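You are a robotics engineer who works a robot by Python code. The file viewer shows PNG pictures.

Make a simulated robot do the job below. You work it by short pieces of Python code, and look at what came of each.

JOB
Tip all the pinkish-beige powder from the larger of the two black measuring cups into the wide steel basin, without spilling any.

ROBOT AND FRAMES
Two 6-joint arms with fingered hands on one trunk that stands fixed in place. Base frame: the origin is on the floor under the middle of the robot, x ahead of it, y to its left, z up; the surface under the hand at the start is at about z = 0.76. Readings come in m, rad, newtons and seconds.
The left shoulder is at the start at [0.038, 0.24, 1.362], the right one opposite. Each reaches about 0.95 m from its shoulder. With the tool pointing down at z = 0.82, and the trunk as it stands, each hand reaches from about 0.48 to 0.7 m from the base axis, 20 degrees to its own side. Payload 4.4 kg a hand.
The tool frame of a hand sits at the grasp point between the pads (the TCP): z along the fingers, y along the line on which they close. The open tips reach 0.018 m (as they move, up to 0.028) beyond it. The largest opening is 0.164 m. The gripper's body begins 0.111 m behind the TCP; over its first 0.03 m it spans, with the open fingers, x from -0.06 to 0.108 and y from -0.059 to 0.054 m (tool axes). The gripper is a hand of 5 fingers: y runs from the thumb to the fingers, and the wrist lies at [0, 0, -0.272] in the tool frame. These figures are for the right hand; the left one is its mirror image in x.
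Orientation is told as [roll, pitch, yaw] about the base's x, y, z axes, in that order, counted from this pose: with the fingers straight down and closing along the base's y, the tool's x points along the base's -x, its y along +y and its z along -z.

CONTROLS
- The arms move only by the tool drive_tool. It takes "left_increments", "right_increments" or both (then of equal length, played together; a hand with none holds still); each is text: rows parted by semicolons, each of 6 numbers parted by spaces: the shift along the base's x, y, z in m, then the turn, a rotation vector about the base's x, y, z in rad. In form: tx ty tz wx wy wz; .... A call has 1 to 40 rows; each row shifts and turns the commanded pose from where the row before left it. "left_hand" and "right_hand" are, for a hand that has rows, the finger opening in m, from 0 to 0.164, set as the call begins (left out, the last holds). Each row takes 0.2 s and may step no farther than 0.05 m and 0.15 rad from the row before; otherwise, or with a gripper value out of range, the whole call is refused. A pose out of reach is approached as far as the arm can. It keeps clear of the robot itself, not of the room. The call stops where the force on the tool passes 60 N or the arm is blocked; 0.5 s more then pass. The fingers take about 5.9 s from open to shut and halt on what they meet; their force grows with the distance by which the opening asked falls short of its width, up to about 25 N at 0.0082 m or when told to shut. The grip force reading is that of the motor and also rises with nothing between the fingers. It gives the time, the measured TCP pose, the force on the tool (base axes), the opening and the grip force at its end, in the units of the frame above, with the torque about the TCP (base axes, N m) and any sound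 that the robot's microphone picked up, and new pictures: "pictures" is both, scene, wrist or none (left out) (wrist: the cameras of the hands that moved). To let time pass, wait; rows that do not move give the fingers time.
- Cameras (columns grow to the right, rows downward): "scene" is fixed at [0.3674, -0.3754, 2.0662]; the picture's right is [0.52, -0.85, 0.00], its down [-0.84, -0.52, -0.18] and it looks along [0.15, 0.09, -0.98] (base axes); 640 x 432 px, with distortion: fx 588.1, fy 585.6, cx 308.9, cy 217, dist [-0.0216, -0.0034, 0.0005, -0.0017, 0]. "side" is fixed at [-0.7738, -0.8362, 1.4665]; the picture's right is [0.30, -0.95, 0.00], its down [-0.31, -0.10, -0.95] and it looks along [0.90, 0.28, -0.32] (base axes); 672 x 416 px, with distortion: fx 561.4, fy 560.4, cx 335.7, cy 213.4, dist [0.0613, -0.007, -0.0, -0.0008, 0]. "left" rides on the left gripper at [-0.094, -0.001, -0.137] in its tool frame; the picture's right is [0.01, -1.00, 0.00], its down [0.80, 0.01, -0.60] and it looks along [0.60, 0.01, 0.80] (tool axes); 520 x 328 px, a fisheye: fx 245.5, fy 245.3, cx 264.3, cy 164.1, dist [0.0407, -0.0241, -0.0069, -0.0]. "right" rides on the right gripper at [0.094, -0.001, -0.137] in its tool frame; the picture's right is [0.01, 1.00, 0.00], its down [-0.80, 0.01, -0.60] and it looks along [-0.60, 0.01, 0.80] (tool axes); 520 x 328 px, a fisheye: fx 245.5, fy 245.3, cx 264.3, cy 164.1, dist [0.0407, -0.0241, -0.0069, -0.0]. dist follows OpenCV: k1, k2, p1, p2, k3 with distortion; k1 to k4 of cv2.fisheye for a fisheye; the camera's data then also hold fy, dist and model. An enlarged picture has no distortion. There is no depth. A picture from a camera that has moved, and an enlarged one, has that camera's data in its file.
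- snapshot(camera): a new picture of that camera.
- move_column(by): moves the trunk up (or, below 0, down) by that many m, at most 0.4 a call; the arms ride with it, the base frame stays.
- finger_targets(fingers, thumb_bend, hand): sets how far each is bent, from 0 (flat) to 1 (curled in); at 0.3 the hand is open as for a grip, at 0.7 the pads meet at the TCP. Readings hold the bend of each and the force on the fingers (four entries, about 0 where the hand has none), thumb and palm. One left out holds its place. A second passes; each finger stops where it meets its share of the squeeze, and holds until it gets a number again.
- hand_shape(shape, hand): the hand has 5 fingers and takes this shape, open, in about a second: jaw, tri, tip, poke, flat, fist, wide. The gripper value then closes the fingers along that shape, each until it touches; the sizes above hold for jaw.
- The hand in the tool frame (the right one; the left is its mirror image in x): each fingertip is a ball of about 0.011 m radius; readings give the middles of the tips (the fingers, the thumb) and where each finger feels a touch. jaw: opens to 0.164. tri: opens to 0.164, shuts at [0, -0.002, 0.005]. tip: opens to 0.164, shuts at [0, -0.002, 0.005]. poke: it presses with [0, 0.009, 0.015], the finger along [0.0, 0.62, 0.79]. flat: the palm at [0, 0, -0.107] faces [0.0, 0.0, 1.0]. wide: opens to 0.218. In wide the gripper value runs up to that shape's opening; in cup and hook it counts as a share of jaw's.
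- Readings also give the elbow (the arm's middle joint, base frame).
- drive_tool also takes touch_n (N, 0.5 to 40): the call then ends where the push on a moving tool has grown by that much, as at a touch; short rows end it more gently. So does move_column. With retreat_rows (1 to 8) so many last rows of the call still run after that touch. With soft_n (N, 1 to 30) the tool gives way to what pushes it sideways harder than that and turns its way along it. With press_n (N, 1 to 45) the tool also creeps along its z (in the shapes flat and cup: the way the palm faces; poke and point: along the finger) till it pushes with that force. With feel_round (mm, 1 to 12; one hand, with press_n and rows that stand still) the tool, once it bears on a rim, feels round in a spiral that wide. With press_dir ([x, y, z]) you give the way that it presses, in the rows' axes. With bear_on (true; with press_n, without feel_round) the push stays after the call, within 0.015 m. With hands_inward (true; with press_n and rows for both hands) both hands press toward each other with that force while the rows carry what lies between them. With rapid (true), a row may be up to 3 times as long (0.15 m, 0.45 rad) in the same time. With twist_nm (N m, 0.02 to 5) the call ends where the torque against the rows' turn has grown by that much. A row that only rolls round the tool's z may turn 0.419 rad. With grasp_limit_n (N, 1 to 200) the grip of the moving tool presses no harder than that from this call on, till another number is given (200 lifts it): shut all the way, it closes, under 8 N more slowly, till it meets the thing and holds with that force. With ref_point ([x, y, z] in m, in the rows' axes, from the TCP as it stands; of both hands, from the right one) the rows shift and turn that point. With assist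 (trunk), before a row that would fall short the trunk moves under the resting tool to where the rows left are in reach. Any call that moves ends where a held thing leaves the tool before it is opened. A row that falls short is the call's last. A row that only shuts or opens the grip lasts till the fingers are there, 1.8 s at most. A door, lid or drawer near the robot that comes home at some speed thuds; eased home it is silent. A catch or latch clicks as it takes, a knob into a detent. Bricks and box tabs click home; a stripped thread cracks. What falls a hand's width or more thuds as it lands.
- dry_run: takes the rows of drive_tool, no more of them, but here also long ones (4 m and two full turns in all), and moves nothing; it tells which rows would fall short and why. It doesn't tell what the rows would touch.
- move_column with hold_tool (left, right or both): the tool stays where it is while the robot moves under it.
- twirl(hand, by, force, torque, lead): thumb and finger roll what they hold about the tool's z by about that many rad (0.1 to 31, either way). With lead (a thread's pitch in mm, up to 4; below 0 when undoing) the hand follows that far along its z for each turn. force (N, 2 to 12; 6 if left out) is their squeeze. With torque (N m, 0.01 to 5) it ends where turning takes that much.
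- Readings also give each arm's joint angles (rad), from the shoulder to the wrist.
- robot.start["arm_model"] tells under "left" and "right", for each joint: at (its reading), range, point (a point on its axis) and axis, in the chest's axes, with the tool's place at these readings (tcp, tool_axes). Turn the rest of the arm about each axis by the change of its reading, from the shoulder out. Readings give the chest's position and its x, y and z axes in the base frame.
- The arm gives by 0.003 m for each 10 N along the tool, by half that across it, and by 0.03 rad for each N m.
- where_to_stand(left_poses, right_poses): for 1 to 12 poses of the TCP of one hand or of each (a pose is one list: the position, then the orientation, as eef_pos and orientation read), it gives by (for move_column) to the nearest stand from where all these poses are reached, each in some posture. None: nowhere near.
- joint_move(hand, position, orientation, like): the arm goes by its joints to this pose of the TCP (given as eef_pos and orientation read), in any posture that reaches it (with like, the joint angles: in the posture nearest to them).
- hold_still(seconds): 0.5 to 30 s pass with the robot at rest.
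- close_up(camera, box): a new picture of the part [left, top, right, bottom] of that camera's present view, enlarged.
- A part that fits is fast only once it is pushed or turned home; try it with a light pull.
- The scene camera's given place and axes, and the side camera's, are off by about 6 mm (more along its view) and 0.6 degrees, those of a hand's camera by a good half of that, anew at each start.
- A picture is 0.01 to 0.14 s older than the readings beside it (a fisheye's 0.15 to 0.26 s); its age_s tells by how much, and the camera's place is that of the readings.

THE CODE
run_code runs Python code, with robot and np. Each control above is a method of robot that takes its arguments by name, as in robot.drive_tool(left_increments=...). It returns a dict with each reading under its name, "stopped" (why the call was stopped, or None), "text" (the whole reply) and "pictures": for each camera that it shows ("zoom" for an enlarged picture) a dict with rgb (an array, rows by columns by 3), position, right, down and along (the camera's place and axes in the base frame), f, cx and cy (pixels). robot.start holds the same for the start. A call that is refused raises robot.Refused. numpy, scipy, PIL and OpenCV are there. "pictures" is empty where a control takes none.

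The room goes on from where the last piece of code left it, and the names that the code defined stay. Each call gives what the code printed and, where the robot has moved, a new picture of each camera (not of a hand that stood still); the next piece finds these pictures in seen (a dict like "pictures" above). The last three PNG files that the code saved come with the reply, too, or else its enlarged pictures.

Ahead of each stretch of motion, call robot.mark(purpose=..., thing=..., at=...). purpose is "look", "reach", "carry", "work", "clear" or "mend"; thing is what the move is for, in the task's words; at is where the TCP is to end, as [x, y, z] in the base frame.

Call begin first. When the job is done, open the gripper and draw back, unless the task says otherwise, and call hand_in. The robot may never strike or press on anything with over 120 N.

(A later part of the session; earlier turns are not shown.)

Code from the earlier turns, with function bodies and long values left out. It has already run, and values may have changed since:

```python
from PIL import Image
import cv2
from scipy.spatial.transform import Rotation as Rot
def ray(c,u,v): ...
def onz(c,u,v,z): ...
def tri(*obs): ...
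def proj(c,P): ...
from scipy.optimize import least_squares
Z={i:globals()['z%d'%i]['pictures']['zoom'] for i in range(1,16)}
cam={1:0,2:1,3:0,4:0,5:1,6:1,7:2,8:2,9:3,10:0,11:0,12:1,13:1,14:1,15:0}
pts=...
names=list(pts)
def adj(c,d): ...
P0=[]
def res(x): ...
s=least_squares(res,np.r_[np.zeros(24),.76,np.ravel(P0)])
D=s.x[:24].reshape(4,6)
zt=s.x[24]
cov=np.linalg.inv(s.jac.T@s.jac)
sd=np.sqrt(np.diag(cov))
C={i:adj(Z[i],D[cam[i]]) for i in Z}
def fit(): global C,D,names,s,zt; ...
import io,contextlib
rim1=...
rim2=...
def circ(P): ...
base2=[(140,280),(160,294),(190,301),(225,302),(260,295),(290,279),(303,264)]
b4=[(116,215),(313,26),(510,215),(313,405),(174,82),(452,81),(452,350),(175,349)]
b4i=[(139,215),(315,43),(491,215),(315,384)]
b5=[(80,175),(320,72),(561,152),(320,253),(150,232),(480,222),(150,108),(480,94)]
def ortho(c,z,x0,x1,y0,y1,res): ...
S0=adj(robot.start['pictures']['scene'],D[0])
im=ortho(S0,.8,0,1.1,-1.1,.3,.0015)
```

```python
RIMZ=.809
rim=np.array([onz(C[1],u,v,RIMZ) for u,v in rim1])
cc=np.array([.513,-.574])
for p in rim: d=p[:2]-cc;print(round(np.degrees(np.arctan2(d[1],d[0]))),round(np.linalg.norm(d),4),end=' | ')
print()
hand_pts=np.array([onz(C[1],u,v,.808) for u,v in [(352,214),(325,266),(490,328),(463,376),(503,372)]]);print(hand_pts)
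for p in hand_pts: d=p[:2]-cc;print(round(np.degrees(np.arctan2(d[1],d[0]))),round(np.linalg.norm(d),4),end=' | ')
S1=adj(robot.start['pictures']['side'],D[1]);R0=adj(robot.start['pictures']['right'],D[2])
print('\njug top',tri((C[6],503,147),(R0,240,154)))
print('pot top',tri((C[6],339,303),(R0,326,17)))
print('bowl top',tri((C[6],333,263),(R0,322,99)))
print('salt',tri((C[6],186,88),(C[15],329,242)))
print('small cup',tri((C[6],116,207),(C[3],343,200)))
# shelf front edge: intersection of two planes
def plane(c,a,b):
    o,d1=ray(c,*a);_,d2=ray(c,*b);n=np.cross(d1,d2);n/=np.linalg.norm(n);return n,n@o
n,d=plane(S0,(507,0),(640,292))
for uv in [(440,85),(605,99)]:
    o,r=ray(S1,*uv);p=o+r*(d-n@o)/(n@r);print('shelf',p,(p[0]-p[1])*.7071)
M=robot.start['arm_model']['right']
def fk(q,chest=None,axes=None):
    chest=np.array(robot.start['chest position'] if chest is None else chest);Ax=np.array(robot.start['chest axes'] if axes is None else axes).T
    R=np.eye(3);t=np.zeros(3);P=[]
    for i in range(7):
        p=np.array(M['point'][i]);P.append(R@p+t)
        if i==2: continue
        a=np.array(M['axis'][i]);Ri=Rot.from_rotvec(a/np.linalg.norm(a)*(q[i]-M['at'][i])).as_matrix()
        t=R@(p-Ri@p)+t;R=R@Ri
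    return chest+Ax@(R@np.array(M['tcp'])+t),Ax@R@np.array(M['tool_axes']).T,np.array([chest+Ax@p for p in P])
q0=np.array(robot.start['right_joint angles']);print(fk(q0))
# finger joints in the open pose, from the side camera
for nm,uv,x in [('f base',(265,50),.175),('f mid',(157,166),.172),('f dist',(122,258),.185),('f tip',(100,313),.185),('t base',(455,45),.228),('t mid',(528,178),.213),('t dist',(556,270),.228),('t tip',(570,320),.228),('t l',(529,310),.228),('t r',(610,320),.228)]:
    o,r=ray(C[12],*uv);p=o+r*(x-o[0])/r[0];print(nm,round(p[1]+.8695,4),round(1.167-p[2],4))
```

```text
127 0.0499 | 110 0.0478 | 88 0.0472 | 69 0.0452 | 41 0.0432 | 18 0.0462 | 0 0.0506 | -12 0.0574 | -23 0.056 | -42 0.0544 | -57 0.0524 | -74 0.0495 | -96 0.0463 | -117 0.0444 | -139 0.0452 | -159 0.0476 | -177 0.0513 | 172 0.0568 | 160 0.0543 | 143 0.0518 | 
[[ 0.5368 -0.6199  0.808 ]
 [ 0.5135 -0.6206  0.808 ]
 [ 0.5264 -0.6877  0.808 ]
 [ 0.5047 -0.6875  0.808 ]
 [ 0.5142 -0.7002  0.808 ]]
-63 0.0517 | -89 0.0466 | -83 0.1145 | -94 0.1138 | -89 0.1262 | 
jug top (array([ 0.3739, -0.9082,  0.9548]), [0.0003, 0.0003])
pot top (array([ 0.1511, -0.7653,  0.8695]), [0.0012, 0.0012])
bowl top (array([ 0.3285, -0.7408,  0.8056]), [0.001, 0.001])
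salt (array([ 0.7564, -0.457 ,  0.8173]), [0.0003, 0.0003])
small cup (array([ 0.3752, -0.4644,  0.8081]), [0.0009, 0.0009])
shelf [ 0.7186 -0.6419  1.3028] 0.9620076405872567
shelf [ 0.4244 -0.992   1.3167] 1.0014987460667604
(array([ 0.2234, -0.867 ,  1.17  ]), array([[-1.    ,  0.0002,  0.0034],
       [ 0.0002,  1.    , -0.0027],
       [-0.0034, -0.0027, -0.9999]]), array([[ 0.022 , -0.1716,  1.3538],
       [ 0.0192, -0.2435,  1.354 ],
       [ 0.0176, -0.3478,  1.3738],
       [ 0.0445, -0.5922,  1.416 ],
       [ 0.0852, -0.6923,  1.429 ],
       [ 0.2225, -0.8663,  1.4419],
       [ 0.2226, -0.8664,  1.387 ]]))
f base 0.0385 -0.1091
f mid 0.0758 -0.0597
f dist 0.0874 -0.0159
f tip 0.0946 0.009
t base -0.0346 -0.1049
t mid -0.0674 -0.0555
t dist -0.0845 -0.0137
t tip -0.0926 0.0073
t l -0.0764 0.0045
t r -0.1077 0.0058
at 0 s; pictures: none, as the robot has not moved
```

```python
rad=np.radians
def az(a): return np.array([np.cos(rad(a)),np.sin(rad(a)),0.])
UP=np.array([0,0,1.]);RD=np.diag([-1.,1,-1])
def RV(v): return Rot.from_rotvec(v).as_matrix()
def rpy(R): return Rot.from_matrix(R@RD.T).as_euler('xyz')
def Rof(o): return Rot.from_euler('xyz',o).as_matrix()@RD
idx=[0,1,3,4,5,6];lo=np.array(M['range'])[idx,0];hi=np.array(M['range'])[idx,1]
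CH=np.array(robot.start['chest position'])
def ik(p,R,q,dz=0,chest=None,axes=None):
    ch=CH+[0,0,dz] if chest is None else chest
    def f(x):
        qq=np.zeros(7);qq[idx]=x;pp,RR,_=fk(qq,ch,axes)
        return np.r_[pp-p,.3*Rot.from_matrix(RR@R.T).as_rotvec()]
    s=least_squares(f,np.clip(q[idx],lo+1e-3,hi-1e-3),bounds=(lo,hi));qq=np.zeros(7);qq[idx]=s.x
    return qq,np.linalg.norm(s.fun),fk(qq,ch,axes)[2]
ZT=.762;CUP0=np.array([.513,-.574,.809]);BAS=np.array([.673,-.169]);BZ=.833
def grasp(al=20,ya=55,h=.032):
    y=az(ya);z=-np.cos(rad(al))*UP+np.sin(rad(al))*az(ya-90);R=np.stack([np.cross(y,z),y,z],1)
    return np.array([CUP0[0],CUP0[1],ZT+h])-.016*z,R
PG,RG=grasp();print(PG,rpy(RG))
PA=-20;LIP=.056*az(PA)
def cupR(psi,th): return RV(UP*rad(psi-PA))@RV(np.cross(UP,az(PA))*rad(th))
def tool_from_cup(lip,psi,th):
    Rc=cupR(psi,th);c=np.array(lip)-Rc@LIP
    return c+Rc@(PG-CUP0),Rc@RG,c,Rc
# sphere models
cupS=[np.r_[p-CUP0,.001] for p in rim]+[np.r_[(p-CUP0)*.85-[0,0,.047],.001] for p in rim]+[np.r_[p-CUP0,.004] for p in hand_pts]+[np.r_[(hand_pts[i]+hand_pts[i+2])/2-CUP0,.004] for i in(0,1)]
cupS=np.array(cupS)
hs=[]
for x in(-.043,-.014,.014,.043):
    for y,z in[(.055,.017),(.058,-.01),(.06,-.035),(.06,-.055),(.05,-.08),(.04,-.107)]:hs.append([x,y,z,.015])
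for y,z in[(-.057,.013),(-.06,-.012),(-.06,-.05),(-.035,-.105)]:hs.append([0,y,z,.018])
for x in(-.05,0,.05):
    for y in(-.045,0,.045):
        for z in(-.12,-.14,-.16):hs.append([x,y,z,.016])
hs+=[[.094,0,-.137,.028]]+[[0,0,z,.045] for z in(-.19,-.22,-.25)]+[[0,0,-.272,.06]]
hs=np.array(hs)
def dbasin(P):
    r=np.linalg.norm(P[:,:2]-BAS,axis=1);Q=np.stack([r,P[:,2]],1);d=P[:,2]-ZT
    for a,b in[((.097,ZT),(.125,BZ)),((.125,BZ),(.14,BZ))]:
        a=np.array(a);b=np.array(b);t=np.clip((Q-a)@(b-a)/((b-a)@(b-a)),0,1);d=np.minimum(d,np.linalg.norm(Q-a-t[:,None]*(b-a),axis=1))
    return d
def clear(lip,psi,th):
    p,R,c,Rc=tool_from_cup(lip,psi,th)
    return (dbasin(c+cupS[:,:3]@Rc.T)-cupS[:,3]).min(),(dbasin(p+hs[:,:3]@R.T)-hs[:,3]).min()
for dz in(0,-.1,-.2):
  q=q0
  for t in np.linspace(0,1,8):
    q,e,P=ik(np.array(robot.start['right_eef_pos'])*(1-t)+t*PG,RV(t*Rot.from_matrix(RG@RD.T).as_rotvec())@RD,q,dz)
  print('dz',dz,'grasp',q,round(e,4),P[3]);qg=q
  for psi in(-110,-140,-170):
    q=qg;print(' psi',psi)
    for t in np.linspace(0,1,6):
        p,R,_,_=tool_from_cup((CUP0+LIP)*(1-t)+t*np.r_[BAS,.9],PA+(psi-PA)*t,0);q,e,P=ik(p,R,q,dz)
    for th in(0,20,40,60,80,100,115,130,145):
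        z=.845
        while min(clear(np.r_[BAS-[.01,0],z],psi,th))<.015:z+=.003
        p,R,_,_=tool_from_cup(np.r_[BAS-[.01,0],z],psi,th);q,e,P=ik(p,R,q,dz)
        print('   ',th,round(z,3),np.round(q[idx],2),round(e,3),np.round(P[5],2),np.round(P[3],2))
```

```text
[ 0.32 -0.4   1.31] [ 0.17 -0.45  1.6 ]
    40 0.848 [-0.57  2.57  2.28  2.86 -0.03  0.4 ] 0.39 [ 0.32 -0.38  1.32] [ 0.16 -0.45  1.6 ]
    60 0.845 [-0.53  2.19  2.27  2.86 -0.14  0.24] 0.373 [ 0.3  -0.43  1.3 ] [ 0.09 -0.54  1.53]
    80 0.845 [ 0.78  0.37  0.52  1.45 -1.36  0.13] 0.0 [ 0.61 -0.39  1.04] [ 0.31 -0.33  1.15]
    100 0.845 [ 0.81  0.39  0.18  1.83 -1.46 -0.26] 0.026 [ 0.57 -0.43  0.97] [ 0.31 -0.34  1.16]
    115 0.881 [ 0.76  0.4   0.18  2.06 -1.58 -0.33] 0.043 [ 0.54 -0.44  0.95] [ 0.3  -0.35  1.14]
    130 0.92 [ 0.72  0.39  0.18  2.27 -1.7  -0.35] 0.062 [ 0.52 -0.44  0.92] [ 0.29 -0.34  1.13]
    145 0.968 [ 0.7   0.35  0.18  2.48 -1.8  -0.34] 0.076 [ 0.52 -0.42  0.91] [ 0.29 -0.33  1.12]
 psi -140
    0 0.866 [-0.66  2.57  2.16  2.86 -0.16  0.86] 0.468 [ 0.34 -0.42  1.31] [ 0.17 -0.45  1.59]
    20 0.851 [-0.63  2.57  2.22  2.86 -0.05  0.86] 0.422 [ 0.33 -0.4   1.31] [ 0.17 -0.45  1.6 ]
    40 0.848 [-0.8   2.57  2.1   1.36  0.37  2.31] 0.363 [ 0.33 -0.44  1.27] [ 0.19 -0.46  1.57]
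    60 0.845 [-0.86  2.57  2.1   1.53  0.54  2.1 ] 0.323 [ 0.32 -0.45  1.26] [ 0.2  -0.46  1.56]
    80 0.845 [-0.95  2.57  2.08  1.6   0.74  1.98] 0.299 [ 0.31 -0.46  1.23] [ 0.21 -0.47  1.54]
    100 0.845 [-1.05  2.57  2.06  1.62  0.97  1.89] 0.3 [ 0.3  -0.47  1.21] [ 0.22 -0.47  1.53]
    115 0.878 [-1.09  2.57  2.04  1.62  1.14  1.86] 0.297 [ 0.29 -0.48  1.2 ] [ 0.22 -0.48  1.52]
    130 0.917 [-1.14  2.57  2.03  1.62  1.32  1.84] 0.303 [ 0.28 -0.49  1.19] [ 0.22 -0.48  1.51]
    145 0.965 [-1.15  2.57  2.02  1.62  1.49  1.82] 0.316 [ 0.28 -0.49  1.18] [ 0.22 -0.48  1.51]
 psi -170
    0 0.869 [-0.65  2.57  2.13  2.86 -0.22  1.42] 0.455 [ 0.35 -0.42  1.32] [ 0.17 -0.45  1.59]
    20 0.851 [-0.64  2.57  2.19  2.86 -0.04  1.36] 0.412 [ 0.33 -0.41  1.31] [ 0.17 -0.45  1.59]
    40 0.845 [-0.8   2.57  2.11  1.64  0.33  2.48] 0.359 [ 0.33 -0.44  1.27] [ 0.19 -0.46  1.57]
    60 0.845 [-0.85  2.57  2.15  1.92  0.51  2.11] 0.323 [ 0.32 -0.44  1.26] [ 0.2  -0.46  1.56]
    80 0.845 [-0.92  2.57  2.18  2.01  0.73  1.91] 0.305 [ 0.3  -0.44  1.24] [ 0.2  -0.47  1.55]
    100 0.845 [-1.01  2.57  2.19  2.01  0.97  1.77] 0.311 [ 0.27 -0.44  1.21] [ 0.21 -0.47  1.53]
    115 0.878 [-1.06  2.57  2.2   1.98  1.15  1.69] 0.31 [ 0.26 -0.44  1.2 ] [ 0.22 -0.48  1.52]
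    130 0.914 [-1.11  2.57  2.2   1.94  1.34  1.61] 0.319 [ 0.25 -0.44  1.19] [ 0.22 -0.48  1.52]
    145 0.962 [-1.14  2.57  2.19  1.88  1.52  1.54] 0.33 [ 0.24 -0.45  1.18] [ 0.22 -0.48  1.51]
dz -0.1 grasp [-1.1519  2.5656  0.      1.7137  1.6582  0.0891 -0.2862] 0.0914 [ 0.2227 -0.4805  1.4064]
 psi -110
    0 0.869 [-0.53  2.57  2.19  2.67 -0.18  0.54] 0.425 [ 0.34 -0.4   1.25] [ 0.15 -0.45  1.51]
    20 0.851 [-0.5   2.57  2.22  2.86 -0.15  0.4 ] 0.379 [ 0.34 -0.39  1.25] [ 0.15 -0.45  1.51]
    40 0.848 [-0.45  2.57  2.27  2.86 -0.11  0.47] 0.344 [ 0.33 -0.38  1.26] [ 0.14 -0.45  1.52]
    60 0.845 [-0.41  2.21  2.26  2.86 -0.2   0.34] 0.324 [ 0.31 -0.42  1.24] [ 0.09 -0.53  1.44]
    80 0.845 [ 0.7   0.44  0.96  1.44 -1.45  0.48] 0.0 [ 0.61 -0.39  1.04] [ 0.28 -0.36  1.03]
    100 0.845 [ 0.7   0.45  0.63  1.85 -1.47  0.09] 0.0 [ 0.59 -0.44  0.95] [ 0.28 -0.37  1.04]
    115 0.881 [ 0.86  0.45  0.18  2.07 -1.67 -0.21] 0.001 [ 0.58 -0.45  0.91] [ 0.32 -0.35  1.08]
    130 0.92 [ 0.82  0.43  0.18  2.3  -1.76 -0.24] 0.017 [ 0.57 -0.45  0.88] [ 0.31 -0.35  1.06]
    145 0.968 [ 0.8   0.39  0.18  2.52 -1.85 -0.24] 0.028 [ 0.56 -0.43  0.86] [ 0.31 -0.34  1.05]
 psi -140
    0 0.866 [-0.54  2.57  2.13  2.86 -0.28  0.92] 0.432 [ 0.36 -0.41  1.25] [ 0.16 -0.45  1.51]
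    20 0.851 [-0.51  2.57  2.2   2.86 -0.14  0.92] 0.38 [ 0.34 -0.39  1.25] [ 0.15 -0.45  1.51]
    40 0.848 [-0.66  2.57  2.1   1.13  0.33  2.62] 0.319 [ 0.35 -0.43  1.22] [ 0.17 -0.45  1.49]
    60 0.845 [-0.73  2.57  2.1   1.44  0.49  2.27] 0.272 [ 0.34 -0.43  1.2 ] [ 0.18 -0.46  1.48]
    80 0.845 [-0.82  2.57  2.09  1.58  0.7   2.08] 0.243 [ 0.33 -0.44  1.17] [ 0.19 -0.46  1.47]
    100 0.845 [-0.93  2.57  2.07  1.63  0.95  1.96] 0.239 [ 0.32 -0.46  1.14] [ 0.21 -0.47  1.45]
    115 0.878 [-0.99  2.57  2.06  1.64  1.14  1.91] 0.236 [ 0.31 -0.47  1.12] [ 0.21 -0.47  1.44]
    130 0.917 [-1.03  2.57  2.05  1.65  1.34  1.88] 0.244 [ 0.3  -0.47  1.11] [ 0.21 -0.47  1.43]
    145 0.965 [-1.06  2.57  2.04  1.65  1.53  1.86] 0.259 [ 0.3  -0.48  1.11] [ 0.22 -0.48  1.42]
 psi -170
    0 0.869 [-0.54  2.57  2.1   2.86 -0.33  1.48] 0.418 [ 0.36 -0.42  1.26] [ 0.16 -0.45  1.51]
    20 0.851 [-0.53  2.57  2.17  2.86 -0.13  1.42] 0.369 [ 0.35 -0.4   1.25] [ 0.15 -0.45  1.51]
    40 0.845 [-0.66  2.57  2.11  1.44  0.26  2.75] 0.314 [ 0.35 -0.43  1.22] [ 0.17 -0.45  1.49]
    60 0.845 [-0.7   2.57  2.16  1.92  0.42  2.18] 0.273 [ 0.33 -0.42  1.2 ] [ 0.18 -0.46  1.48]
    80 0.845 [-0.78  2.57  2.21  2.07  0.67  1.91] 0.25 [ 0.31 -0.42  1.17] [ 0.19 -0.46  1.47]
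    100 0.845 [-0.88  2.57  2.23  2.07  0.95  1.77] 0.252 [ 0.29 -0.42  1.14] [ 0.2  -0.47  1.46]
    115 0.878 [-0.93  2.57  2.25  2.04  1.15  1.68] 0.251 [ 0.27 -0.42  1.13] [ 0.21 -0.47  1.45]
    130 0.914 [-0.99  2.57  2.25  1.99  1.35  1.61] 0.261 [ 0.26 -0.42  1.12] [ 0.21 -0.47  1.44]
    145 0.962 [-1.02  2.57  2.24  1.93  1.54  1.54] 0.274 [ 0.26 -0.43  1.11] [ 0.21 -0.47  1.43]
dz -0.2 grasp [-0.9519  2.5656  0.      1.7145 -0.7799  0.172   2.1751] 0.0404 [ 0.2079 -0.4691  1.3433]
 psi -110
    0 0.869 [-0.51  2.57  2.16  0.19  0.18  3.  ] 0.405 [ 0.35 -0.4   1.16] [ 0.15 -0.45  1.41]
    20 0.851 [-0.48  2.57  2.13  0.3   0.3   3.  ] 0.347 [ 0.36 -0.4   1.17] [ 0.14 -0.45  1.41]
    40 0.848 [-0.5   2.57  2.08  0.59  0.43  2.8 ] 0.294 [ 0.37 -0.42  1.17] [ 0.15 -0.45  1.41]
    60 0.845 [-0.59  2.57  2.02  0.88  0.59  2.53] 0.251 [ 0.38 -0.44  1.15] [ 0.16 -0.45  1.4 ]
    80 0.845 [-0.7   2.57  1.96  1.07  0.81  2.37] 0.225 [ 0.38 -0.46  1.12] [ 0.18 -0.46  1.38]
    100 0.845 [-0.83  2.57  1.91  1.2   1.05  2.26] 0.223 [ 0.37 -0.48  1.09] [ 0.2  -0.46  1.36]
    115 0.881 [-0.89  2.57  1.87  1.27  1.24  2.25] 0.222 [ 0.37 -0.5   1.07] [ 0.2  -0.47  1.35]
    130 0.92 [-0.94  2.57  1.85  1.35  1.43  2.25] 0.231 [ 0.37 -0.51  1.06] [ 0.21 -0.47  1.35]
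    145 0.968 [-0.96  2.57  1.85  1.43  1.61  2.27] 0.245 [ 0.36 -0.51  1.05] [ 0.21 -0.47  1.34]
 psi -140
    0 0.866 [-0.55  2.57  2.19  0.75  0.12  3.  ] 0.417 [ 0.34 -0.4   1.14] [ 0.16 -0.45  1.41]
    20 0.851 [-0.53  2.57  2.14  0.78  0.23  3.  ] 0.349 [ 0.36 -0.41  1.15] [ 0.15 -0.45  1.41]
    40 0.848 [-0.51  2.57  2.09  0.82  0.33  3.  ] 0.285 [ 0.37 -0.41  1.17] [ 0.15 -0.45  1.41]
    60 0.845 [-0.58  2.57  2.09  1.28  0.44  2.52] 0.232 [ 0.36 -0.42  1.15] [ 0.16 -0.45  1.4 ]
    80 0.845 [-0.67  2.57  2.09  1.53  0.65  2.22] 0.195 [ 0.35 -0.43  1.12] [ 0.17 -0.46  1.39]
    100 0.845 [-0.8   2.57  2.08  1.64  0.92  2.04] 0.186 [ 0.34 -0.44  1.08] [ 0.19 -0.46  1.37]
    115 0.878 [-0.86  2.57  2.07  1.67  1.13  1.98] 0.182 [ 0.33 -0.45  1.06] [ 0.2  -0.46  1.36]
    130 0.917 [-0.91  2.57  2.06  1.68  1.34  1.94] 0.19 [ 0.32 -0.46  1.05] [ 0.2  -0.47  1.35]
    145 0.965 [-0.93  2.57  2.06  1.7   1.53  1.91] 0.207 [ 0.32 -0.46  1.04] [ 0.21 -0.47  1.35]
 psi -170
    0 0.869 [-0.55  2.57  2.22  1.32  0.07  3.  ] 0.407 [ 0.34 -0.39  1.14] [ 0.16 -0.45  1.41]
    20 0.851 [-0.54  2.57  2.17  1.27  0.14  3.  ] 0.34 [ 0.35 -0.4   1.15] [ 0.16 -0.45  1.41]
    40 0.845 [-0.52  2.57  2.13  1.25  0.2   3.  ] 0.28 [ 0.36 -0.41  1.16] [ 0.15 -0.45  1.41]
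    60 0.845 [-0.54  2.57  2.17  1.87  0.32  2.31] 0.233 [ 0.35 -0.4   1.15] [ 0.15 -0.45  1.41]
    80 0.845 [-0.61  2.57  2.23  2.13  0.58  1.93] 0.204 [ 0.33 -0.4   1.12] [ 0.17 -0.45  1.4 ]
    100 0.845 [-0.73  2.57  2.27  2.15  0.9   1.76] 0.201 [ 0.3  -0.4   1.08] [ 0.18 -0.46  1.38]
    115 0.878 [-0.78  2.57  2.29  2.12  1.12  1.68] 0.2 [ 0.29 -0.4   1.07] [ 0.19 -0.46  1.37]
    130 0.914 [-0.84  2.57  2.29  2.06  1.34  1.61] 0.21 [ 0.28 -0.4   1.05] [ 0.2  -0.46  1.36]
    145 0.962 [-0.87  2.57  2.28  2.    1.54  1.55] 0.224 [ 0.28 -0.41  1.04] [ 0.2  -0.46  1.36]
at 0 s; pictures: none, as the robot has not moved
```

```python
hi[1]=1.85;lo[2]=.19
def ikm(p,R,dz,n=12,seed=0):
    rg=np.random.default_rng(seed);out=[]
    for i in range(n):
        q=np.array([.6,.6,0,.9,rg.uniform(-2.8,2.8),rg.uniform(-2,2),rg.uniform(-3,3)])
        q,e,P=ik(p,R,q,dz)
        if not any(np.abs(q-o[0]).max()<.05 for o in out):out.append((q,e,P))
    out.sort(key=lambda o:o[1]);return [o for o in out if o[1]<out[0][1]+.005]
print(PG,rpy(RG))
for dz in(0,-.1,-.2,-.3):
    for o in ikm(PG,RG,dz):print(dz,'grasp',np.round(o[0][idx],2),round(o[1],3),np.round(o[2][3],2))
for dz in(-.2,):
  for psi in(-110,-140):
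    for th,z in((0,.87),(40,.848),(80,.845),(115,.88),(145,.965)):
        p,R,_,_=tool_from_cup(np.r_[BAS-[.01,0],z],psi,th)
        for o in ikm(p,R,dz):print(dz,psi,th,np.round(o[0][idx],2),round(o[1],3),np.round(o[2][3],2),np.round(o[2][5],2))
```

```text
[ 0.5085 -0.5709  0.809 ] [ 0.     -0.3491 -0.6109]
0 grasp [ 0.17  0.7   1.35  0.51 -1.26 -1.02] 0.0 [ 0.11 -0.47  1.09]
0 grasp [ 0.17  0.7   1.35 -2.63  1.26  2.12] 0.0 [ 0.11 -0.47  1.09]
-0.1 grasp [ 0.17  0.86  1.57 -2.49  1.45  2.23] 0.0 [ 0.11 -0.51  1.03]
-0.1 grasp [ 0.17  0.86  1.57  0.66 -1.45 -0.92] 0.0 [ 0.11 -0.51  1.03]
-0.2 grasp [ 0.23  1.05  1.69 -2.3   1.59  2.32] 0.0 [ 0.11 -0.55  0.99]
-0.2 grasp [ 0.23  1.05  1.69  0.84 -1.59 -0.82] 0.0 [ 0.11 -0.55  0.99]
-0.3 grasp [ 0.33  1.23  1.73  1.03 -1.7  -0.76] 0.0 [ 0.13 -0.57  0.96]
-0.3 grasp [ 0.33  1.23  1.73 -2.11  1.7   2.38] 0.0 [ 0.13 -0.57  0.96]
-0.2 -110 0 [ 1.51  0.01  0.19  0.05 -1.81  0.88] 0.032 [ 0.38 -0.14  1.15] [ 0.7  -0.05  1.13]
-0.2 -110 40 [ 1.08  0.26  0.97 -2.45  1.89 -2.24] 0.0 [ 0.37 -0.27  1.03] [ 0.67 -0.22  1.14]
-0.2 -110 40 [ 1.08  0.26  0.97  0.69 -1.89  0.9 ] 0.0 [ 0.37 -0.27  1.03] [ 0.67 -0.22  1.14]
-0.2 -110 80 [ 0.74  0.51  1.15  1.48 -1.52  0.72] 0.0 [ 0.29 -0.38  0.96] [ 0.61 -0.39  1.04]
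-0.2 -110 80 [ 0.74  0.51  1.15 -1.66  1.52 -2.42] 0.0 [ 0.29 -0.38  0.96] [ 0.61 -0.39  1.04]
-0.2 -110 115 [ 0.64  0.53  0.88 -1.    1.46 -2.91] 0.0 [ 0.26 -0.39  0.93] [ 0.59 -0.46  0.91]
-0.2 -110 115 [ 0.64  0.53  0.88  2.15 -1.46  0.23] 0.0 [ 0.26 -0.39  0.93] [ 0.59 -0.46  0.91]
-0.2 -110 145 [ 0.72  0.44  0.58  2.6  -1.66 -0.02] 0.0 [ 0.29 -0.36  0.94] [ 0.59 -0.43  0.84]
-0.2 -140 0 [ 1.49  0.1   0.19  0.2  -1.82  1.34] 0.063 [ 0.39 -0.17  1.15] [ 0.71 -0.11  1.14]
-0.2 -140 40 [ 0.99  0.25  1.16  0.57 -1.82  1.42] 0.0 [ 0.35 -0.27  1.  ] [ 0.64 -0.22  1.14]
-0.2 -140 40 [ 1.    0.25  1.16 -2.57  1.82 -1.73] 0.0 [ 0.35 -0.27  1.  ] [ 0.64 -0.22  1.14]
-0.2 -140 80 [ 0.48  0.45  1.69 -2.08  1.2  -1.8 ] 0.0 [ 0.22 -0.38  0.89] [ 0.51 -0.33  1.04]
-0.2 -140 80 [ 0.48  0.45  1.69  1.06 -1.2   1.34] 0.0 [ 0.22 -0.38  0.89] [ 0.51 -0.33  1.04]
-0.2 -140 115 [ 0.22  0.46  1.64  1.88 -0.7   0.53] 0.0 [ 0.13 -0.4   0.85] [ 0.45 -0.38  0.91]
-0.2 -140 115 [ 0.22  0.46  1.64 -1.26  0.7  -2.61] 0.0 [ 0.13 -0.4   0.85] [ 0.45 -0.38  0.91]
-0.2 -140 145 [ 0.25  0.35  1.42  2.66 -0.89 -0.26] 0.0 [ 0.14 -0.36  0.84] [ 0.47 -0.36  0.84]
-0.2 -140 145 [ 0.25  0.35  1.42 -0.48  0.89  2.88] 0.0 [ 0.14 -0.36  0.84] [ 0.47 -0.36  0.84]
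at 0 s; pictures: none, as the robot has not moved
```

```python
lo0=lo.copy();hi0=hi.copy()
lo[3:]=-6;hi[3:]=6
for dz in(0,-.1,-.2):
    print('dz',dz)
    for P_ in([.66,-.18,.88],[.64,-.21,.87]):
      for tx,ty in((0,0),(0,10),(-10,10),(-10,0),(10,0)):
        R=RV([rad(ty),-rad(tx),0])@RV(UP*rad(180))@RD
        q,e,P=ik(np.array(P_),R,np.array([.9,.3,0,.9,-2.7,1.6,-1.2]),dz)
        print('  ',P_,tx,ty,np.round(R[:,2],2),np.round(q[idx],2),round(e,3))
lo[:]=lo0;hi[:]=hi0
# powder level
print(tri((C[1],185,182),(C[2],181,182)),tri((C[1],160,297),(C[2],150,201)),tri((C[1],303,235),(C[2],297,187)))
```

```text
dz 0
   [0.66, -0.18, 0.88] 0 0 [ 0.  0. -1.] [ 0.94  0.11  0.72 -2.96  1.61 -1.4 ] 0.0
   [0.66, -0.18, 0.88] 0 10 [ 0.    0.17 -0.98] [ 0.91  0.18  0.73 -2.75  1.59 -1.46] 0.0
   [0.66, -0.18, 0.88] -10 10 [-0.17  0.17 -0.97] [ 1.18  0.19  0.19 -2.7   1.48 -1.55] 0.014
   [0.66, -0.18, 0.88] -10 0 [-0.17  0.   -0.98] [ 1.2   0.13  0.19 -2.88  1.49 -1.46] 0.015
   [0.66, -0.18, 0.88] 10 0 [ 0.17  0.   -0.98] [ 0.74  0.07  1.07 -3.04  1.6  -1.39] 0.0
   [0.64, -0.21, 0.87] 0 0 [ 0.  0. -1.] [ 0.83  0.14  0.88 -2.95  1.67 -1.43] 0.0
   [0.64, -0.21, 0.87] 0 10 [ 0.    0.17 -0.98] [ 0.81  0.21  0.87 -2.73  1.64 -1.47] 0.0
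   [0.64, -0.21, 0.87] -10 10 [-0.17  0.17 -0.97] [ 1.15  0.22  0.19 -2.69  1.49 -1.6 ] 0.003
   [0.64, -0.21, 0.87] -10 0 [-0.17  0.   -0.98] [ 1.17  0.16  0.19 -2.88  1.5  -1.5 ] 0.002
   [0.64, -0.21, 0.87] 10 0 [ 0.17  0.   -0.98] [ 0.66  0.11  1.17 -3.01  1.63 -1.42] 0.0
dz -0.1
   [0.66, -0.18, 0.88] 0 0 [ 0.  0. -1.] [ 0.97  0.14  0.95 -2.92  1.88 -1.37] 0.0
   [0.66, -0.18, 0.88] 0 10 [ 0.    0.17 -0.98] [ 0.94  0.22  0.96 -2.7   1.84 -1.37] 0.0
   [0.66, -0.18, 0.88] -10 10 [-0.17  0.17 -0.97] [ 1.19  0.23  0.45 -2.68  1.77 -1.46] 0.0
   [0.66, -0.18, 0.88] -10 0 [-0.17  0.   -0.98] [ 1.23  0.16  0.41 -2.86  1.77 -1.43] 0.0
   [0.66, -0.18, 0.88] 10 0 [ 0.17  0.   -0.98] [ 0.82  0.11  1.24 -2.99  1.85 -1.36] 0.0
   [0.64, -0.21, 0.87] 0 0 [ 0.  0. -1.] [ 0.88  0.18  1.09 -2.91  1.93 -1.39] 0.0
   [0.64, -0.21, 0.87] 0 10 [ 0.    0.17 -0.98] [ 0.86  0.26  1.08 -2.67  1.88 -1.38] 0.0
   [0.64, -0.21, 0.87] -10 10 [-0.17  0.17 -0.97] [ 1.04  0.27  0.7  -2.66  1.88 -1.45] 0.0
   [0.64, -0.21, 0.87] -10 0 [-0.17  0.   -0.98] [ 1.06  0.19  0.71 -2.87  1.91 -1.43] 0.0
   [0.64, -0.21, 0.87] 10 0 [ 0.17  0.   -0.98] [ 0.74  0.16  1.35 -2.96  1.87 -1.39] 0.0
dz -0.2
   [0.66, -0.18, 0.88] 0 0 [ 0.  0. -1.] [ 1.09  0.19  1.03 -2.86  2.07 -1.33] 0.0
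   [0.66, -0.18, 0.88] 0 10 [ 0.    0.17 -0.98] [ 1.05  0.27  1.05 -2.63  2.03 -1.3 ] 0.0
   [0.66, -0.18, 0.88] -10 10 [-0.17  0.17 -0.97] [ 1.24  0.27  0.64 -2.63  2.   -1.38] 0.0
   [0.66, -0.18, 0.88] -10 0 [-0.17  0.   -0.98] [ 1.28  0.2   0.6  -2.83  2.01 -1.38] 0.0
   [0.66, -0.18, 0.88] 10 0 [ 0.17  0.   -0.98] [ 0.95  0.17  1.31 -2.92  2.04 -1.32] 0.0
   [0.64, -0.21, 0.87] 0 0 [ 0.  0. -1.] [ 1.    0.23  1.17 -2.83  2.12 -1.34] 0.0
   [0.64, -0.21, 0.87] 0 10 [ 0.    0.17 -0.98] [ 0.97  0.32  1.17 -2.58  2.07 -1.3 ] 0.0
   [0.64, -0.21, 0.87] -10 10 [-0.17  0.17 -0.97] [ 1.12  0.31  0.83 -2.59  2.08 -1.37] 0.0
   [0.64, -0.21, 0.87] -10 0 [-0.17  0.   -0.98] [ 1.15  0.24  0.83 -2.81  2.12 -1.39] 0.0
   [0.64, -0.21, 0.87] 10 0 [ 0.17  0.   -0.98] [ 0.87  0.22  1.42 -2.88  2.08 -1.33] 0.0
(array([ 0.514 , -0.5579,  0.7988]), [0.0006, 0.0006]) (array([ 0.4662, -0.5624,  0.8151]), [0.0077, 0.0077]) (array([ 0.5202, -0.608 ,  0.8011]), [0.0006, 0.0006])
at 0 s; pictures: none, as the robot has not moved
```

```python
from scipy.interpolate import PchipInterpolator as Pch
FA=146;AA=FA-90
PG,RG=grasp(20,FA,.032);print(PG,rpy(RG))
rimL=rim-CUP0
def cup_pose(lip,a,phi,th):
    pc=AA-phi
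    Rc=RV(UP*rad(a-AA))@RV(np.cross(UP,az(pc))*rad(th))
    return np.array(lip)-Rc@(.044*az(pc)),Rc
def tool_of(c,Rc): return c+Rc@(PG-CUP0),Rc@RG
def clr(c,Rc):
    p,R=tool_of(c,Rc)
    return (dbasin(c+cupS[:,:3]@Rc.T)-cupS[:,3]).min(),(dbasin(p+hs[:,:3]@R.T)-hs[:,3]).min()
def rows(poses,p,R):
    out=[]
    for p2,R2 in poses:
        out.append(np.r_[p2-p,Rot.from_matrix(R2@R.T).as_rotvec()]);p,R=p2,R2
    out=np.array(out)
    return '; '.join(' '.join('%.5f'%v for v in r) for r in out),np.linalg.norm(out[:,:3],axis=1).max(),np.linalg.norm(out[:,3:],axis=1).max()
p0=np.array(robot.start['right_eef_pos']);R_0=Rof(robot.start['right_orientation'])
PRE=PG-.085*RG[:,2]
def ease(n): t=np.arange(1,n+1)/n;return t*t*(3-2*t)
def bez(P,t):
    P=[np.array(p,float) for p in P]
    while len(P)>1:P=[a*(1-t)+b*t for a,b in zip(P,P[1:])]
    return P[0]
def slerp(Ra,Rb,t): return RV(t*Rot.from_matrix(Rb@Ra.T).as_rotvec())@Ra
reach=[(bez([p0,p0+[.10,.13,-.03],PRE-.13*RG[:,2],PRE],t),slerp(R_0,RG,min(1,t*1.08))) for t in ease(16)]
q=q0
for p,R in reach+[(PG,RG)]:
    q,e,P=ik(p,R,q);print(np.round(p,3),np.round(q[idx],2),round(e,3))
#  th, a, phi, lip x,y,z
KEY=np.array([[0,100,-50,.615,-.19,.90],[10,138,-42,.615,-.185,.885],[20,175,-30,.62,-.19,.87],[30,208,-14,.635,-.195,.858],[42,230,0,.65,-.19,.848],[60,238,10,.66,-.18,.842],[80,236,12,.665,-.175,.842],[100,231,12,.665,-.175,.855],[115,228,12,.665,-.175,.888],[130,226,12,.66,-.175,.928],[145,225,12,.655,-.175,.975]])
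seq=[]
for th,a,phi,*lip in KEY:
    c,Rc=cup_pose(lip,a,phi,th);p,R=tool_of(c,Rc);q,e,P=ik(p,R,q);seq.append((p,R))
    print(th,np.round(c,3),np.round(q[idx],2),round(e,3),np.round(clr(c,Rc),3),np.round(P[5],2),np.round(P[3],2))
r=robot.dry_run(right_increments=rows(reach+[(PG,RG),(PG+[0,0,.09],RG)]+seq,p0,R_0)[0]);print(r['text'])
print(rows(reach,p0,R_0)[1:])
```

```text
[ 0.5099 -0.5785  0.809 ] [-0.     -0.3491  0.9774]
[ 0.232 -0.865  1.166] [-0.01  1.71  0.67 -1.47  1.67  0.66] 0.0
[ 0.241 -0.853  1.163] [-0.15  1.76  0.75 -1.32  1.61  0.68] 0.0
[ 0.257 -0.834  1.156] [-0.35  1.84  0.85 -1.1   1.49  0.68] 0.0
[ 0.278 -0.811  1.146] [-0.37  1.85  0.93 -1.06  1.45  0.68] 0.003
[ 0.302 -0.784  1.132] [-0.38  1.85  1.03 -1.04  1.39  0.68] 0.003
[ 0.33  -0.756  1.113] [-0.29  1.79  1.13 -1.12  1.37  0.7 ] 0.0
[ 0.36  -0.728  1.089] [-0.11  1.65  1.19 -1.31  1.43  0.72] 0.0
[ 0.389 -0.701  1.063] [ 0.01  1.52  1.22 -1.45  1.47  0.69] 0.0
[ 0.416 -0.677  1.033] [ 0.11  1.39  1.21 -1.57  1.51  0.63] 0.0
[ 0.44  -0.656  1.003] [ 0.19  1.27  1.18 -1.66  1.52  0.53] 0.0
[ 0.46  -0.638  0.973] [ 0.24  1.18  1.13 -1.74  1.52  0.43] 0.0
[ 0.474 -0.624  0.946] [ 0.29  1.1   1.06 -1.79  1.51  0.31] 0.0
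[ 0.484 -0.614  0.923] [ 0.32  1.04  1.   -1.83  1.5   0.21] 0.0
[ 0.49  -0.608  0.905] [ 0.34  1.    0.96 -1.86  1.48  0.16] 0.0
[ 0.493 -0.604  0.893] [ 0.35  0.97  0.93 -1.88  1.47  0.15] 0.0
[ 0.494 -0.603  0.889] [ 0.36  0.97  0.92 -1.89  1.46  0.15] 0.0
[ 0.51  -0.579  0.809] [ 0.45  0.82  0.69 -2.01  1.34  0.02] 0.0
0.0 [ 0.653 -0.212  0.9  ] [ 0.95  0.31  0.61 -2.49  1.62 -0.18] 0.0 [0.037 0.023] [ 0.67 -0.31  1.16] [ 0.34 -0.3   1.19]
10.0 [ 0.658 -0.185  0.893] [ 1.07  0.22  0.42 -2.64  1.55 -0.83] 0.0 [0.058 0.034] [ 0.69 -0.25  1.16] [ 0.36 -0.26  1.22]
20.0 [ 0.657 -0.173  0.885] [ 0.97  0.17  0.63 -2.74  1.59 -1.4 ] 0.0 [0.064 0.041] [ 0.67 -0.22  1.15] [ 0.35 -0.25  1.18]
30.0 [ 0.663 -0.17   0.88 ] [ 0.85  0.16  0.86 -2.77  1.57 -1.94] 0.0 [0.057 0.048] [ 0.65 -0.22  1.15] [ 0.32 -0.25  1.15]
42.0 [ 0.671 -0.165  0.877] [ 0.7   0.17  1.08 -2.68  1.46 -2.31] 0.0 [0.054 0.053] [ 0.61 -0.24  1.13] [ 0.28 -0.27  1.11]
60.0 [ 0.675 -0.164  0.88 ] [ 0.48  0.21  1.3  -2.47  1.2  -2.51] 0.0 [0.062 0.053] [ 0.55 -0.28  1.09] [ 0.22 -0.3   1.06]
80.0 [ 0.67  -0.17   0.885] [ 0.3   0.24  1.35 -2.11  0.85 -2.75] 0.0 [0.068 0.049] [ 0.49 -0.32  1.02] [ 0.16 -0.32  1.03]
100.0 [ 0.659 -0.18   0.898] [ 0.15  0.22  1.41 -1.75  0.61 -3.  ] 0.028 [0.082 0.019] [ 0.43 -0.32  0.98] [ 0.11 -0.32  1.02]
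115.0 [ 0.65  -0.186  0.928] [ 0.07  0.19  1.55 -1.67  0.5  -3.  ] 0.071 [0.099 0.016] [ 0.41 -0.31  0.99] [ 0.08 -0.31  1.01]
130.0 [ 0.637 -0.191  0.962] [ 0.01  0.16  1.68 -1.6   0.42 -3.  ] 0.117 [0.125 0.022] [ 0.38 -0.3   1.01] [ 0.05 -0.3   1.  ]
145.0 [ 0.625 -0.195  1.   ] [-0.03  0.13  1.8  -1.53  0.36 -3.  ] 0.163 [0.162 0.023] [ 0.37 -0.29  1.04] [ 0.04 -0.29  1.  ]
right hand would fall short: row 3, 4, 5, 6, 26, 27, 28, 29 (row 3: the arm can't take that pose from this posture; short by 0.005 m and 0.017 rad; another posture of the arm reaches the last pose; with assist the robot looks for a place from which the rows are in reach)
right fingertips at the last pose, as now bent (base frame): [[0.634, -0.28, 1.054], [0.651, -0.276, 1.03], [0.667, -0.272, 1.008], [0.683, -0.268, 0.984], [0.582, -0.103, 0.994]]
(np.float64(0.047998667584093324), np.float64(0.1040842044460286))
at 0 s; pictures: scene, side
```

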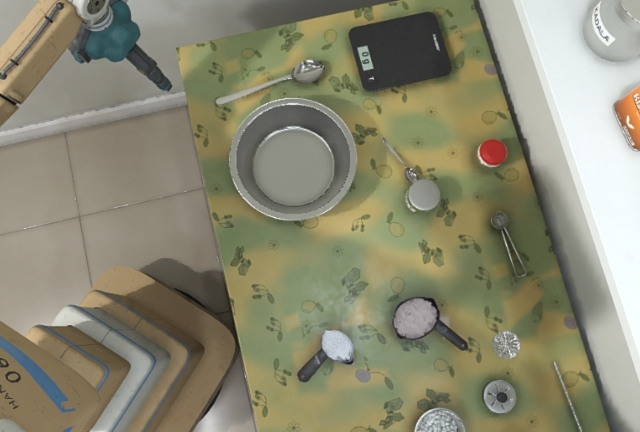

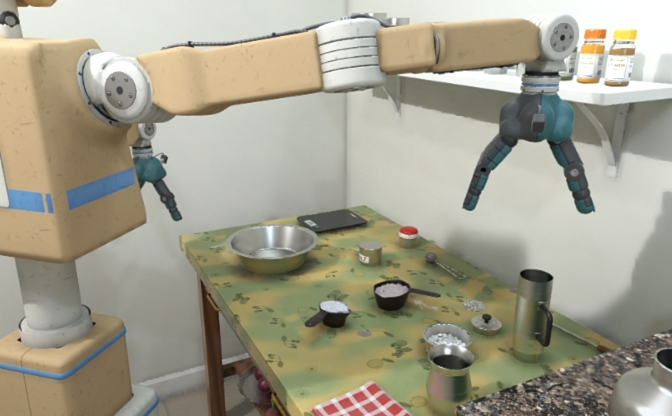

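```python
lo[3:]=-6;hi[3:]=6
for dz in(0,-.1,-.15,-.2):
  for psi in(225,235,245):
    print('dz',dz,'psi',psi)
    q=np.array([.3,.3,0,1.2,-2.0,1.0,-2.6])
    for th,phi in((80,5),(100,-5),(120,-12),(140,-18)):
        z=.842
        while min(clr(*cup_pose([.655,-.18,z],psi+phi,phi,th)))<.015:z+=.003
        c,Rc=cup_pose([.655,-.18,z],psi+phi,phi,th);p,R=tool_of(c,Rc);q,e,P=ik(p,R,q,dz)
        print('  ',th,round(z,3),np.round(q[idx],2),round(e,3),np.round(P[5],2),np.round(P[3],2))
lo[:]=lo0;hi[:]=hi0
```

```text
dz 0 psi 225
   80 0.842 [ 0.3   0.28  1.33 -2.04  0.9  -2.68] 0.0 [ 0.49 -0.33  1.03] [ 0.16 -0.33  1.04]
   100 0.848 [ 0.28  0.32  1.07 -1.3   0.87 -3.18] 0.0 [ 0.47 -0.38  0.94] [ 0.15 -0.35  1.04]
   120 0.896 [ 0.37  0.32  0.75 -0.79  1.16 -3.53] 0.0 [ 0.46 -0.4   0.89] [ 0.18 -0.34  1.05]
   140 0.956 [ 0.62  0.29  0.19 -0.53  1.64 -3.72] 0.01 [ 0.48 -0.39  0.86] [ 0.26 -0.32  1.1 ]
dz 0 psi 235
   80 0.842 [ 0.39  0.33  1.18 -1.86  1.03 -2.89] 0.0 [ 0.52 -0.36  1.03] [ 0.19 -0.35  1.06]
   100 0.848 [ 0.43  0.37  0.81 -1.24  1.11 -3.31] 0.0 [ 0.5  -0.41  0.94] [ 0.21 -0.36  1.07]
   120 0.899 [ 0.67  0.36  0.19 -0.85  1.51 -3.64] 0.003 [ 0.5  -0.43  0.9 ] [ 0.28 -0.34  1.12]
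   140 0.956 [ 0.65  0.33  0.19 -0.62  1.69 -3.59] 0.034 [ 0.49 -0.41  0.88] [ 0.27 -0.33  1.11]
dz 0 psi 245
   80 0.842 [ 0.51  0.36  0.97 -1.75  1.18 -3.1 ] 0.0 [ 0.55 -0.38  1.03] [ 0.23 -0.35  1.08]
   100 0.848 [ 0.76  0.39  0.19 -1.23  1.39 -3.6 ] 0.002 [ 0.54 -0.43  0.94] [ 0.3  -0.34  1.14]
   120 0.899 [ 0.7   0.39  0.19 -0.96  1.58 -3.56] 0.032 [ 0.52 -0.44  0.92] [ 0.29 -0.35  1.13]
   140 0.956 [ 0.68  0.36  0.19 -0.7   1.75 -3.49] 0.061 [ 0.51 -0.42  0.9 ] [ 0.28 -0.34  1.12]
dz -0.1 psi 225
   80 0.842 [ 0.33  0.35  1.59 -2.13  1.05 -2.39] 0.0 [ 0.49 -0.33  1.03] [ 0.17 -0.36  0.95]
   100 0.848 [ 0.24  0.39  1.43 -1.49  0.84 -2.78] 0.0 [ 0.47 -0.38  0.94] [ 0.14 -0.37  0.94]
   120 0.896 [ 0.24  0.39  1.24 -0.9   0.94 -3.19] 0.0 [ 0.46 -0.4   0.89] [ 0.14 -0.37  0.94]
   140 0.956 [ 0.35  0.34  0.98 -0.53  1.23 -3.42] 0.0 [ 0.49 -0.39  0.85] [ 0.18 -0.35  0.95]
dz -0.1 psi 235
   80 0.842 [ 0.4   0.41  1.44 -1.92  1.14 -2.6 ] 0.0 [ 0.52 -0.36  1.03] [ 0.2  -0.37  0.97]
   100 0.848 [ 0.35  0.44  1.23 -1.35  1.05 -2.93] 0.0 [ 0.5  -0.41  0.94] [ 0.18 -0.38  0.97]
   120 0.899 [ 0.39  0.43  1.   -0.89  1.19 -3.2 ] 0.0 [ 0.5  -0.43  0.89] [ 0.19 -0.38  0.97]
   140 0.956 [ 0.52  0.38  0.66 -0.57  1.5  -3.36] 0.0 [ 0.53 -0.42  0.85] [ 0.24 -0.35  0.99]
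dz -0.1 psi 245
   80 0.842 [ 0.5   0.44  1.27 -1.78  1.26 -2.81] 0.0 [ 0.55 -0.38  1.03] [ 0.23 -0.38  0.99]
   100 0.848 [ 0.5   0.46  0.97 -1.29  1.27 -3.07] 0.0 [ 0.55 -0.43  0.94] [ 0.23 -0.38  0.99]
   120 0.899 [ 0.6   0.45  0.62 -0.92  1.49 -3.27] 0.0 [ 0.55 -0.45  0.89] [ 0.26 -0.37  1.01]
   140 0.956 [ 0.78  0.4   0.19 -0.66  1.8  -3.39] 0.013 [ 0.55 -0.43  0.86] [ 0.31 -0.34  1.05]
dz -0.15 psi 225
   80 0.842 [ 0.37  0.4   1.68 -2.14  1.12 -2.26] 0.0 [ 0.49 -0.33  1.03] [ 0.18 -0.37  0.91]
   100 0.848 [ 0.24  0.44  1.55 -1.57  0.84 -2.59] 0.0 [ 0.47 -0.38  0.94] [ 0.14 -0.39  0.9 ]
   120 0.896 [ 0.23  0.43  1.4  -0.95  0.86 -3.03] 0.0 [ 0.46 -0.4   0.89] [ 0.14 -0.39  0.9 ]
   140 0.956 [ 0.31  0.38  1.19 -0.54  1.09 -3.32] 0.0 [ 0.49 -0.39  0.85] [ 0.16 -0.37  0.9 ]
dz -0.15 psi 235
   80 0.842 [ 0.43  0.45  1.54 -1.93  1.19 -2.48] 0.0 [ 0.52 -0.36  1.03] [ 0.21 -0.38  0.93]
   100 0.848 [ 0.35  0.49  1.36 -1.39  1.03 -2.77] 0.0 [ 0.5  -0.41  0.94] [ 0.18 -0.4   0.92]
   120 0.899 [ 0.36  0.47  1.19 -0.9   1.11 -3.05] 0.0 [ 0.5  -0.43  0.89] [ 0.18 -0.39  0.92]
   140 0.956 [ 0.45  0.41  0.94 -0.56  1.34 -3.24] 0.0 [ 0.53 -0.42  0.85] [ 0.21 -0.37  0.93]
dz -0.15 psi 245
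   80 0.842 [ 0.52  0.48  1.37 -1.78  1.3  -2.68] 0.0 [ 0.55 -0.38  1.03] [ 0.23 -0.39  0.95]
   100 0.848 [ 0.49  0.5   1.13 -1.3   1.25 -2.92] 0.0 [ 0.55 -0.43  0.94] [ 0.22 -0.4   0.95]
   120 0.899 [ 0.53  0.49  0.89 -0.9   1.39 -3.1 ] 0.0 [ 0.55 -0.45  0.89] [ 0.23 -0.39  0.95]
   140 0.956 [ 0.67  0.42  0.54 -0.61  1.65 -3.23] 0.0 [ 0.57 -0.44  0.85] [ 0.28 -0.36  0.98]
dz -0.2 psi 225
   80 0.842 [ 0.42  0.45  1.75 -2.13  1.18 -2.15] 0.0 [ 0.49 -0.33  1.03] [ 0.2  -0.39  0.88]
   100 0.848 [ 0.27  0.5   1.66 -1.63  0.85 -2.42] 0.0 [ 0.47 -0.38  0.94] [ 0.15 -0.41  0.86]
   120 0.896 [ 0.24  0.48  1.53 -1.01  0.79 -2.88] 0.0 [ 0.46 -0.4   0.89] [ 0.14 -0.4   0.86]
   140 0.956 [ 0.29  0.42  1.35 -0.55  0.97 -3.22] 0.0 [ 0.49 -0.39  0.85] [ 0.16 -0.38  0.85]
dz -0.2 psi 235
   80 0.842 [ 0.48  0.5   1.61 -1.92  1.24 -2.36] 0.0 [ 0.52 -0.36  1.03] [ 0.22 -0.4   0.9 ]
   100 0.848 [ 0.37  0.54  1.47 -1.41  1.02 -2.62] 0.0 [ 0.5  -0.41  0.94] [ 0.18 -0.41  0.88]
   120 0.899 [ 0.36  0.52  1.33 -0.92  1.04 -2.92] 0.0 [ 0.5  -0.43  0.89] [ 0.18 -0.41  0.88]
   140 0.956 [ 0.42  0.45  1.13 -0.56  1.21 -3.14] 0.0 [ 0.53 -0.42  0.85] [ 0.2  -0.38  0.88]
dz -0.2 psi 245
   80 0.842 [ 0.56  0.53  1.44 -1.76  1.34 -2.57] 0.0 [ 0.55 -0.38  1.03] [ 0.24 -0.4   0.92]
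   100 0.848 [ 0.49  0.55  1.25 -1.3   1.24 -2.78] 0.0 [ 0.55 -0.43  0.94] [ 0.22 -0.41  0.91]
   120 0.899 [ 0.51  0.53  1.06 -0.89  1.31 -2.97] 0.0 [ 0.55 -0.45  0.89] [ 0.23 -0.4   0.91]
   140 0.956 [ 0.59  0.46  0.83 -0.58  1.49 -3.09] 0.0 [ 0.57 -0.44  0.85] [ 0.25 -0.38  0.91]
at 0 s; pictures: none, as the robot has not moved
```

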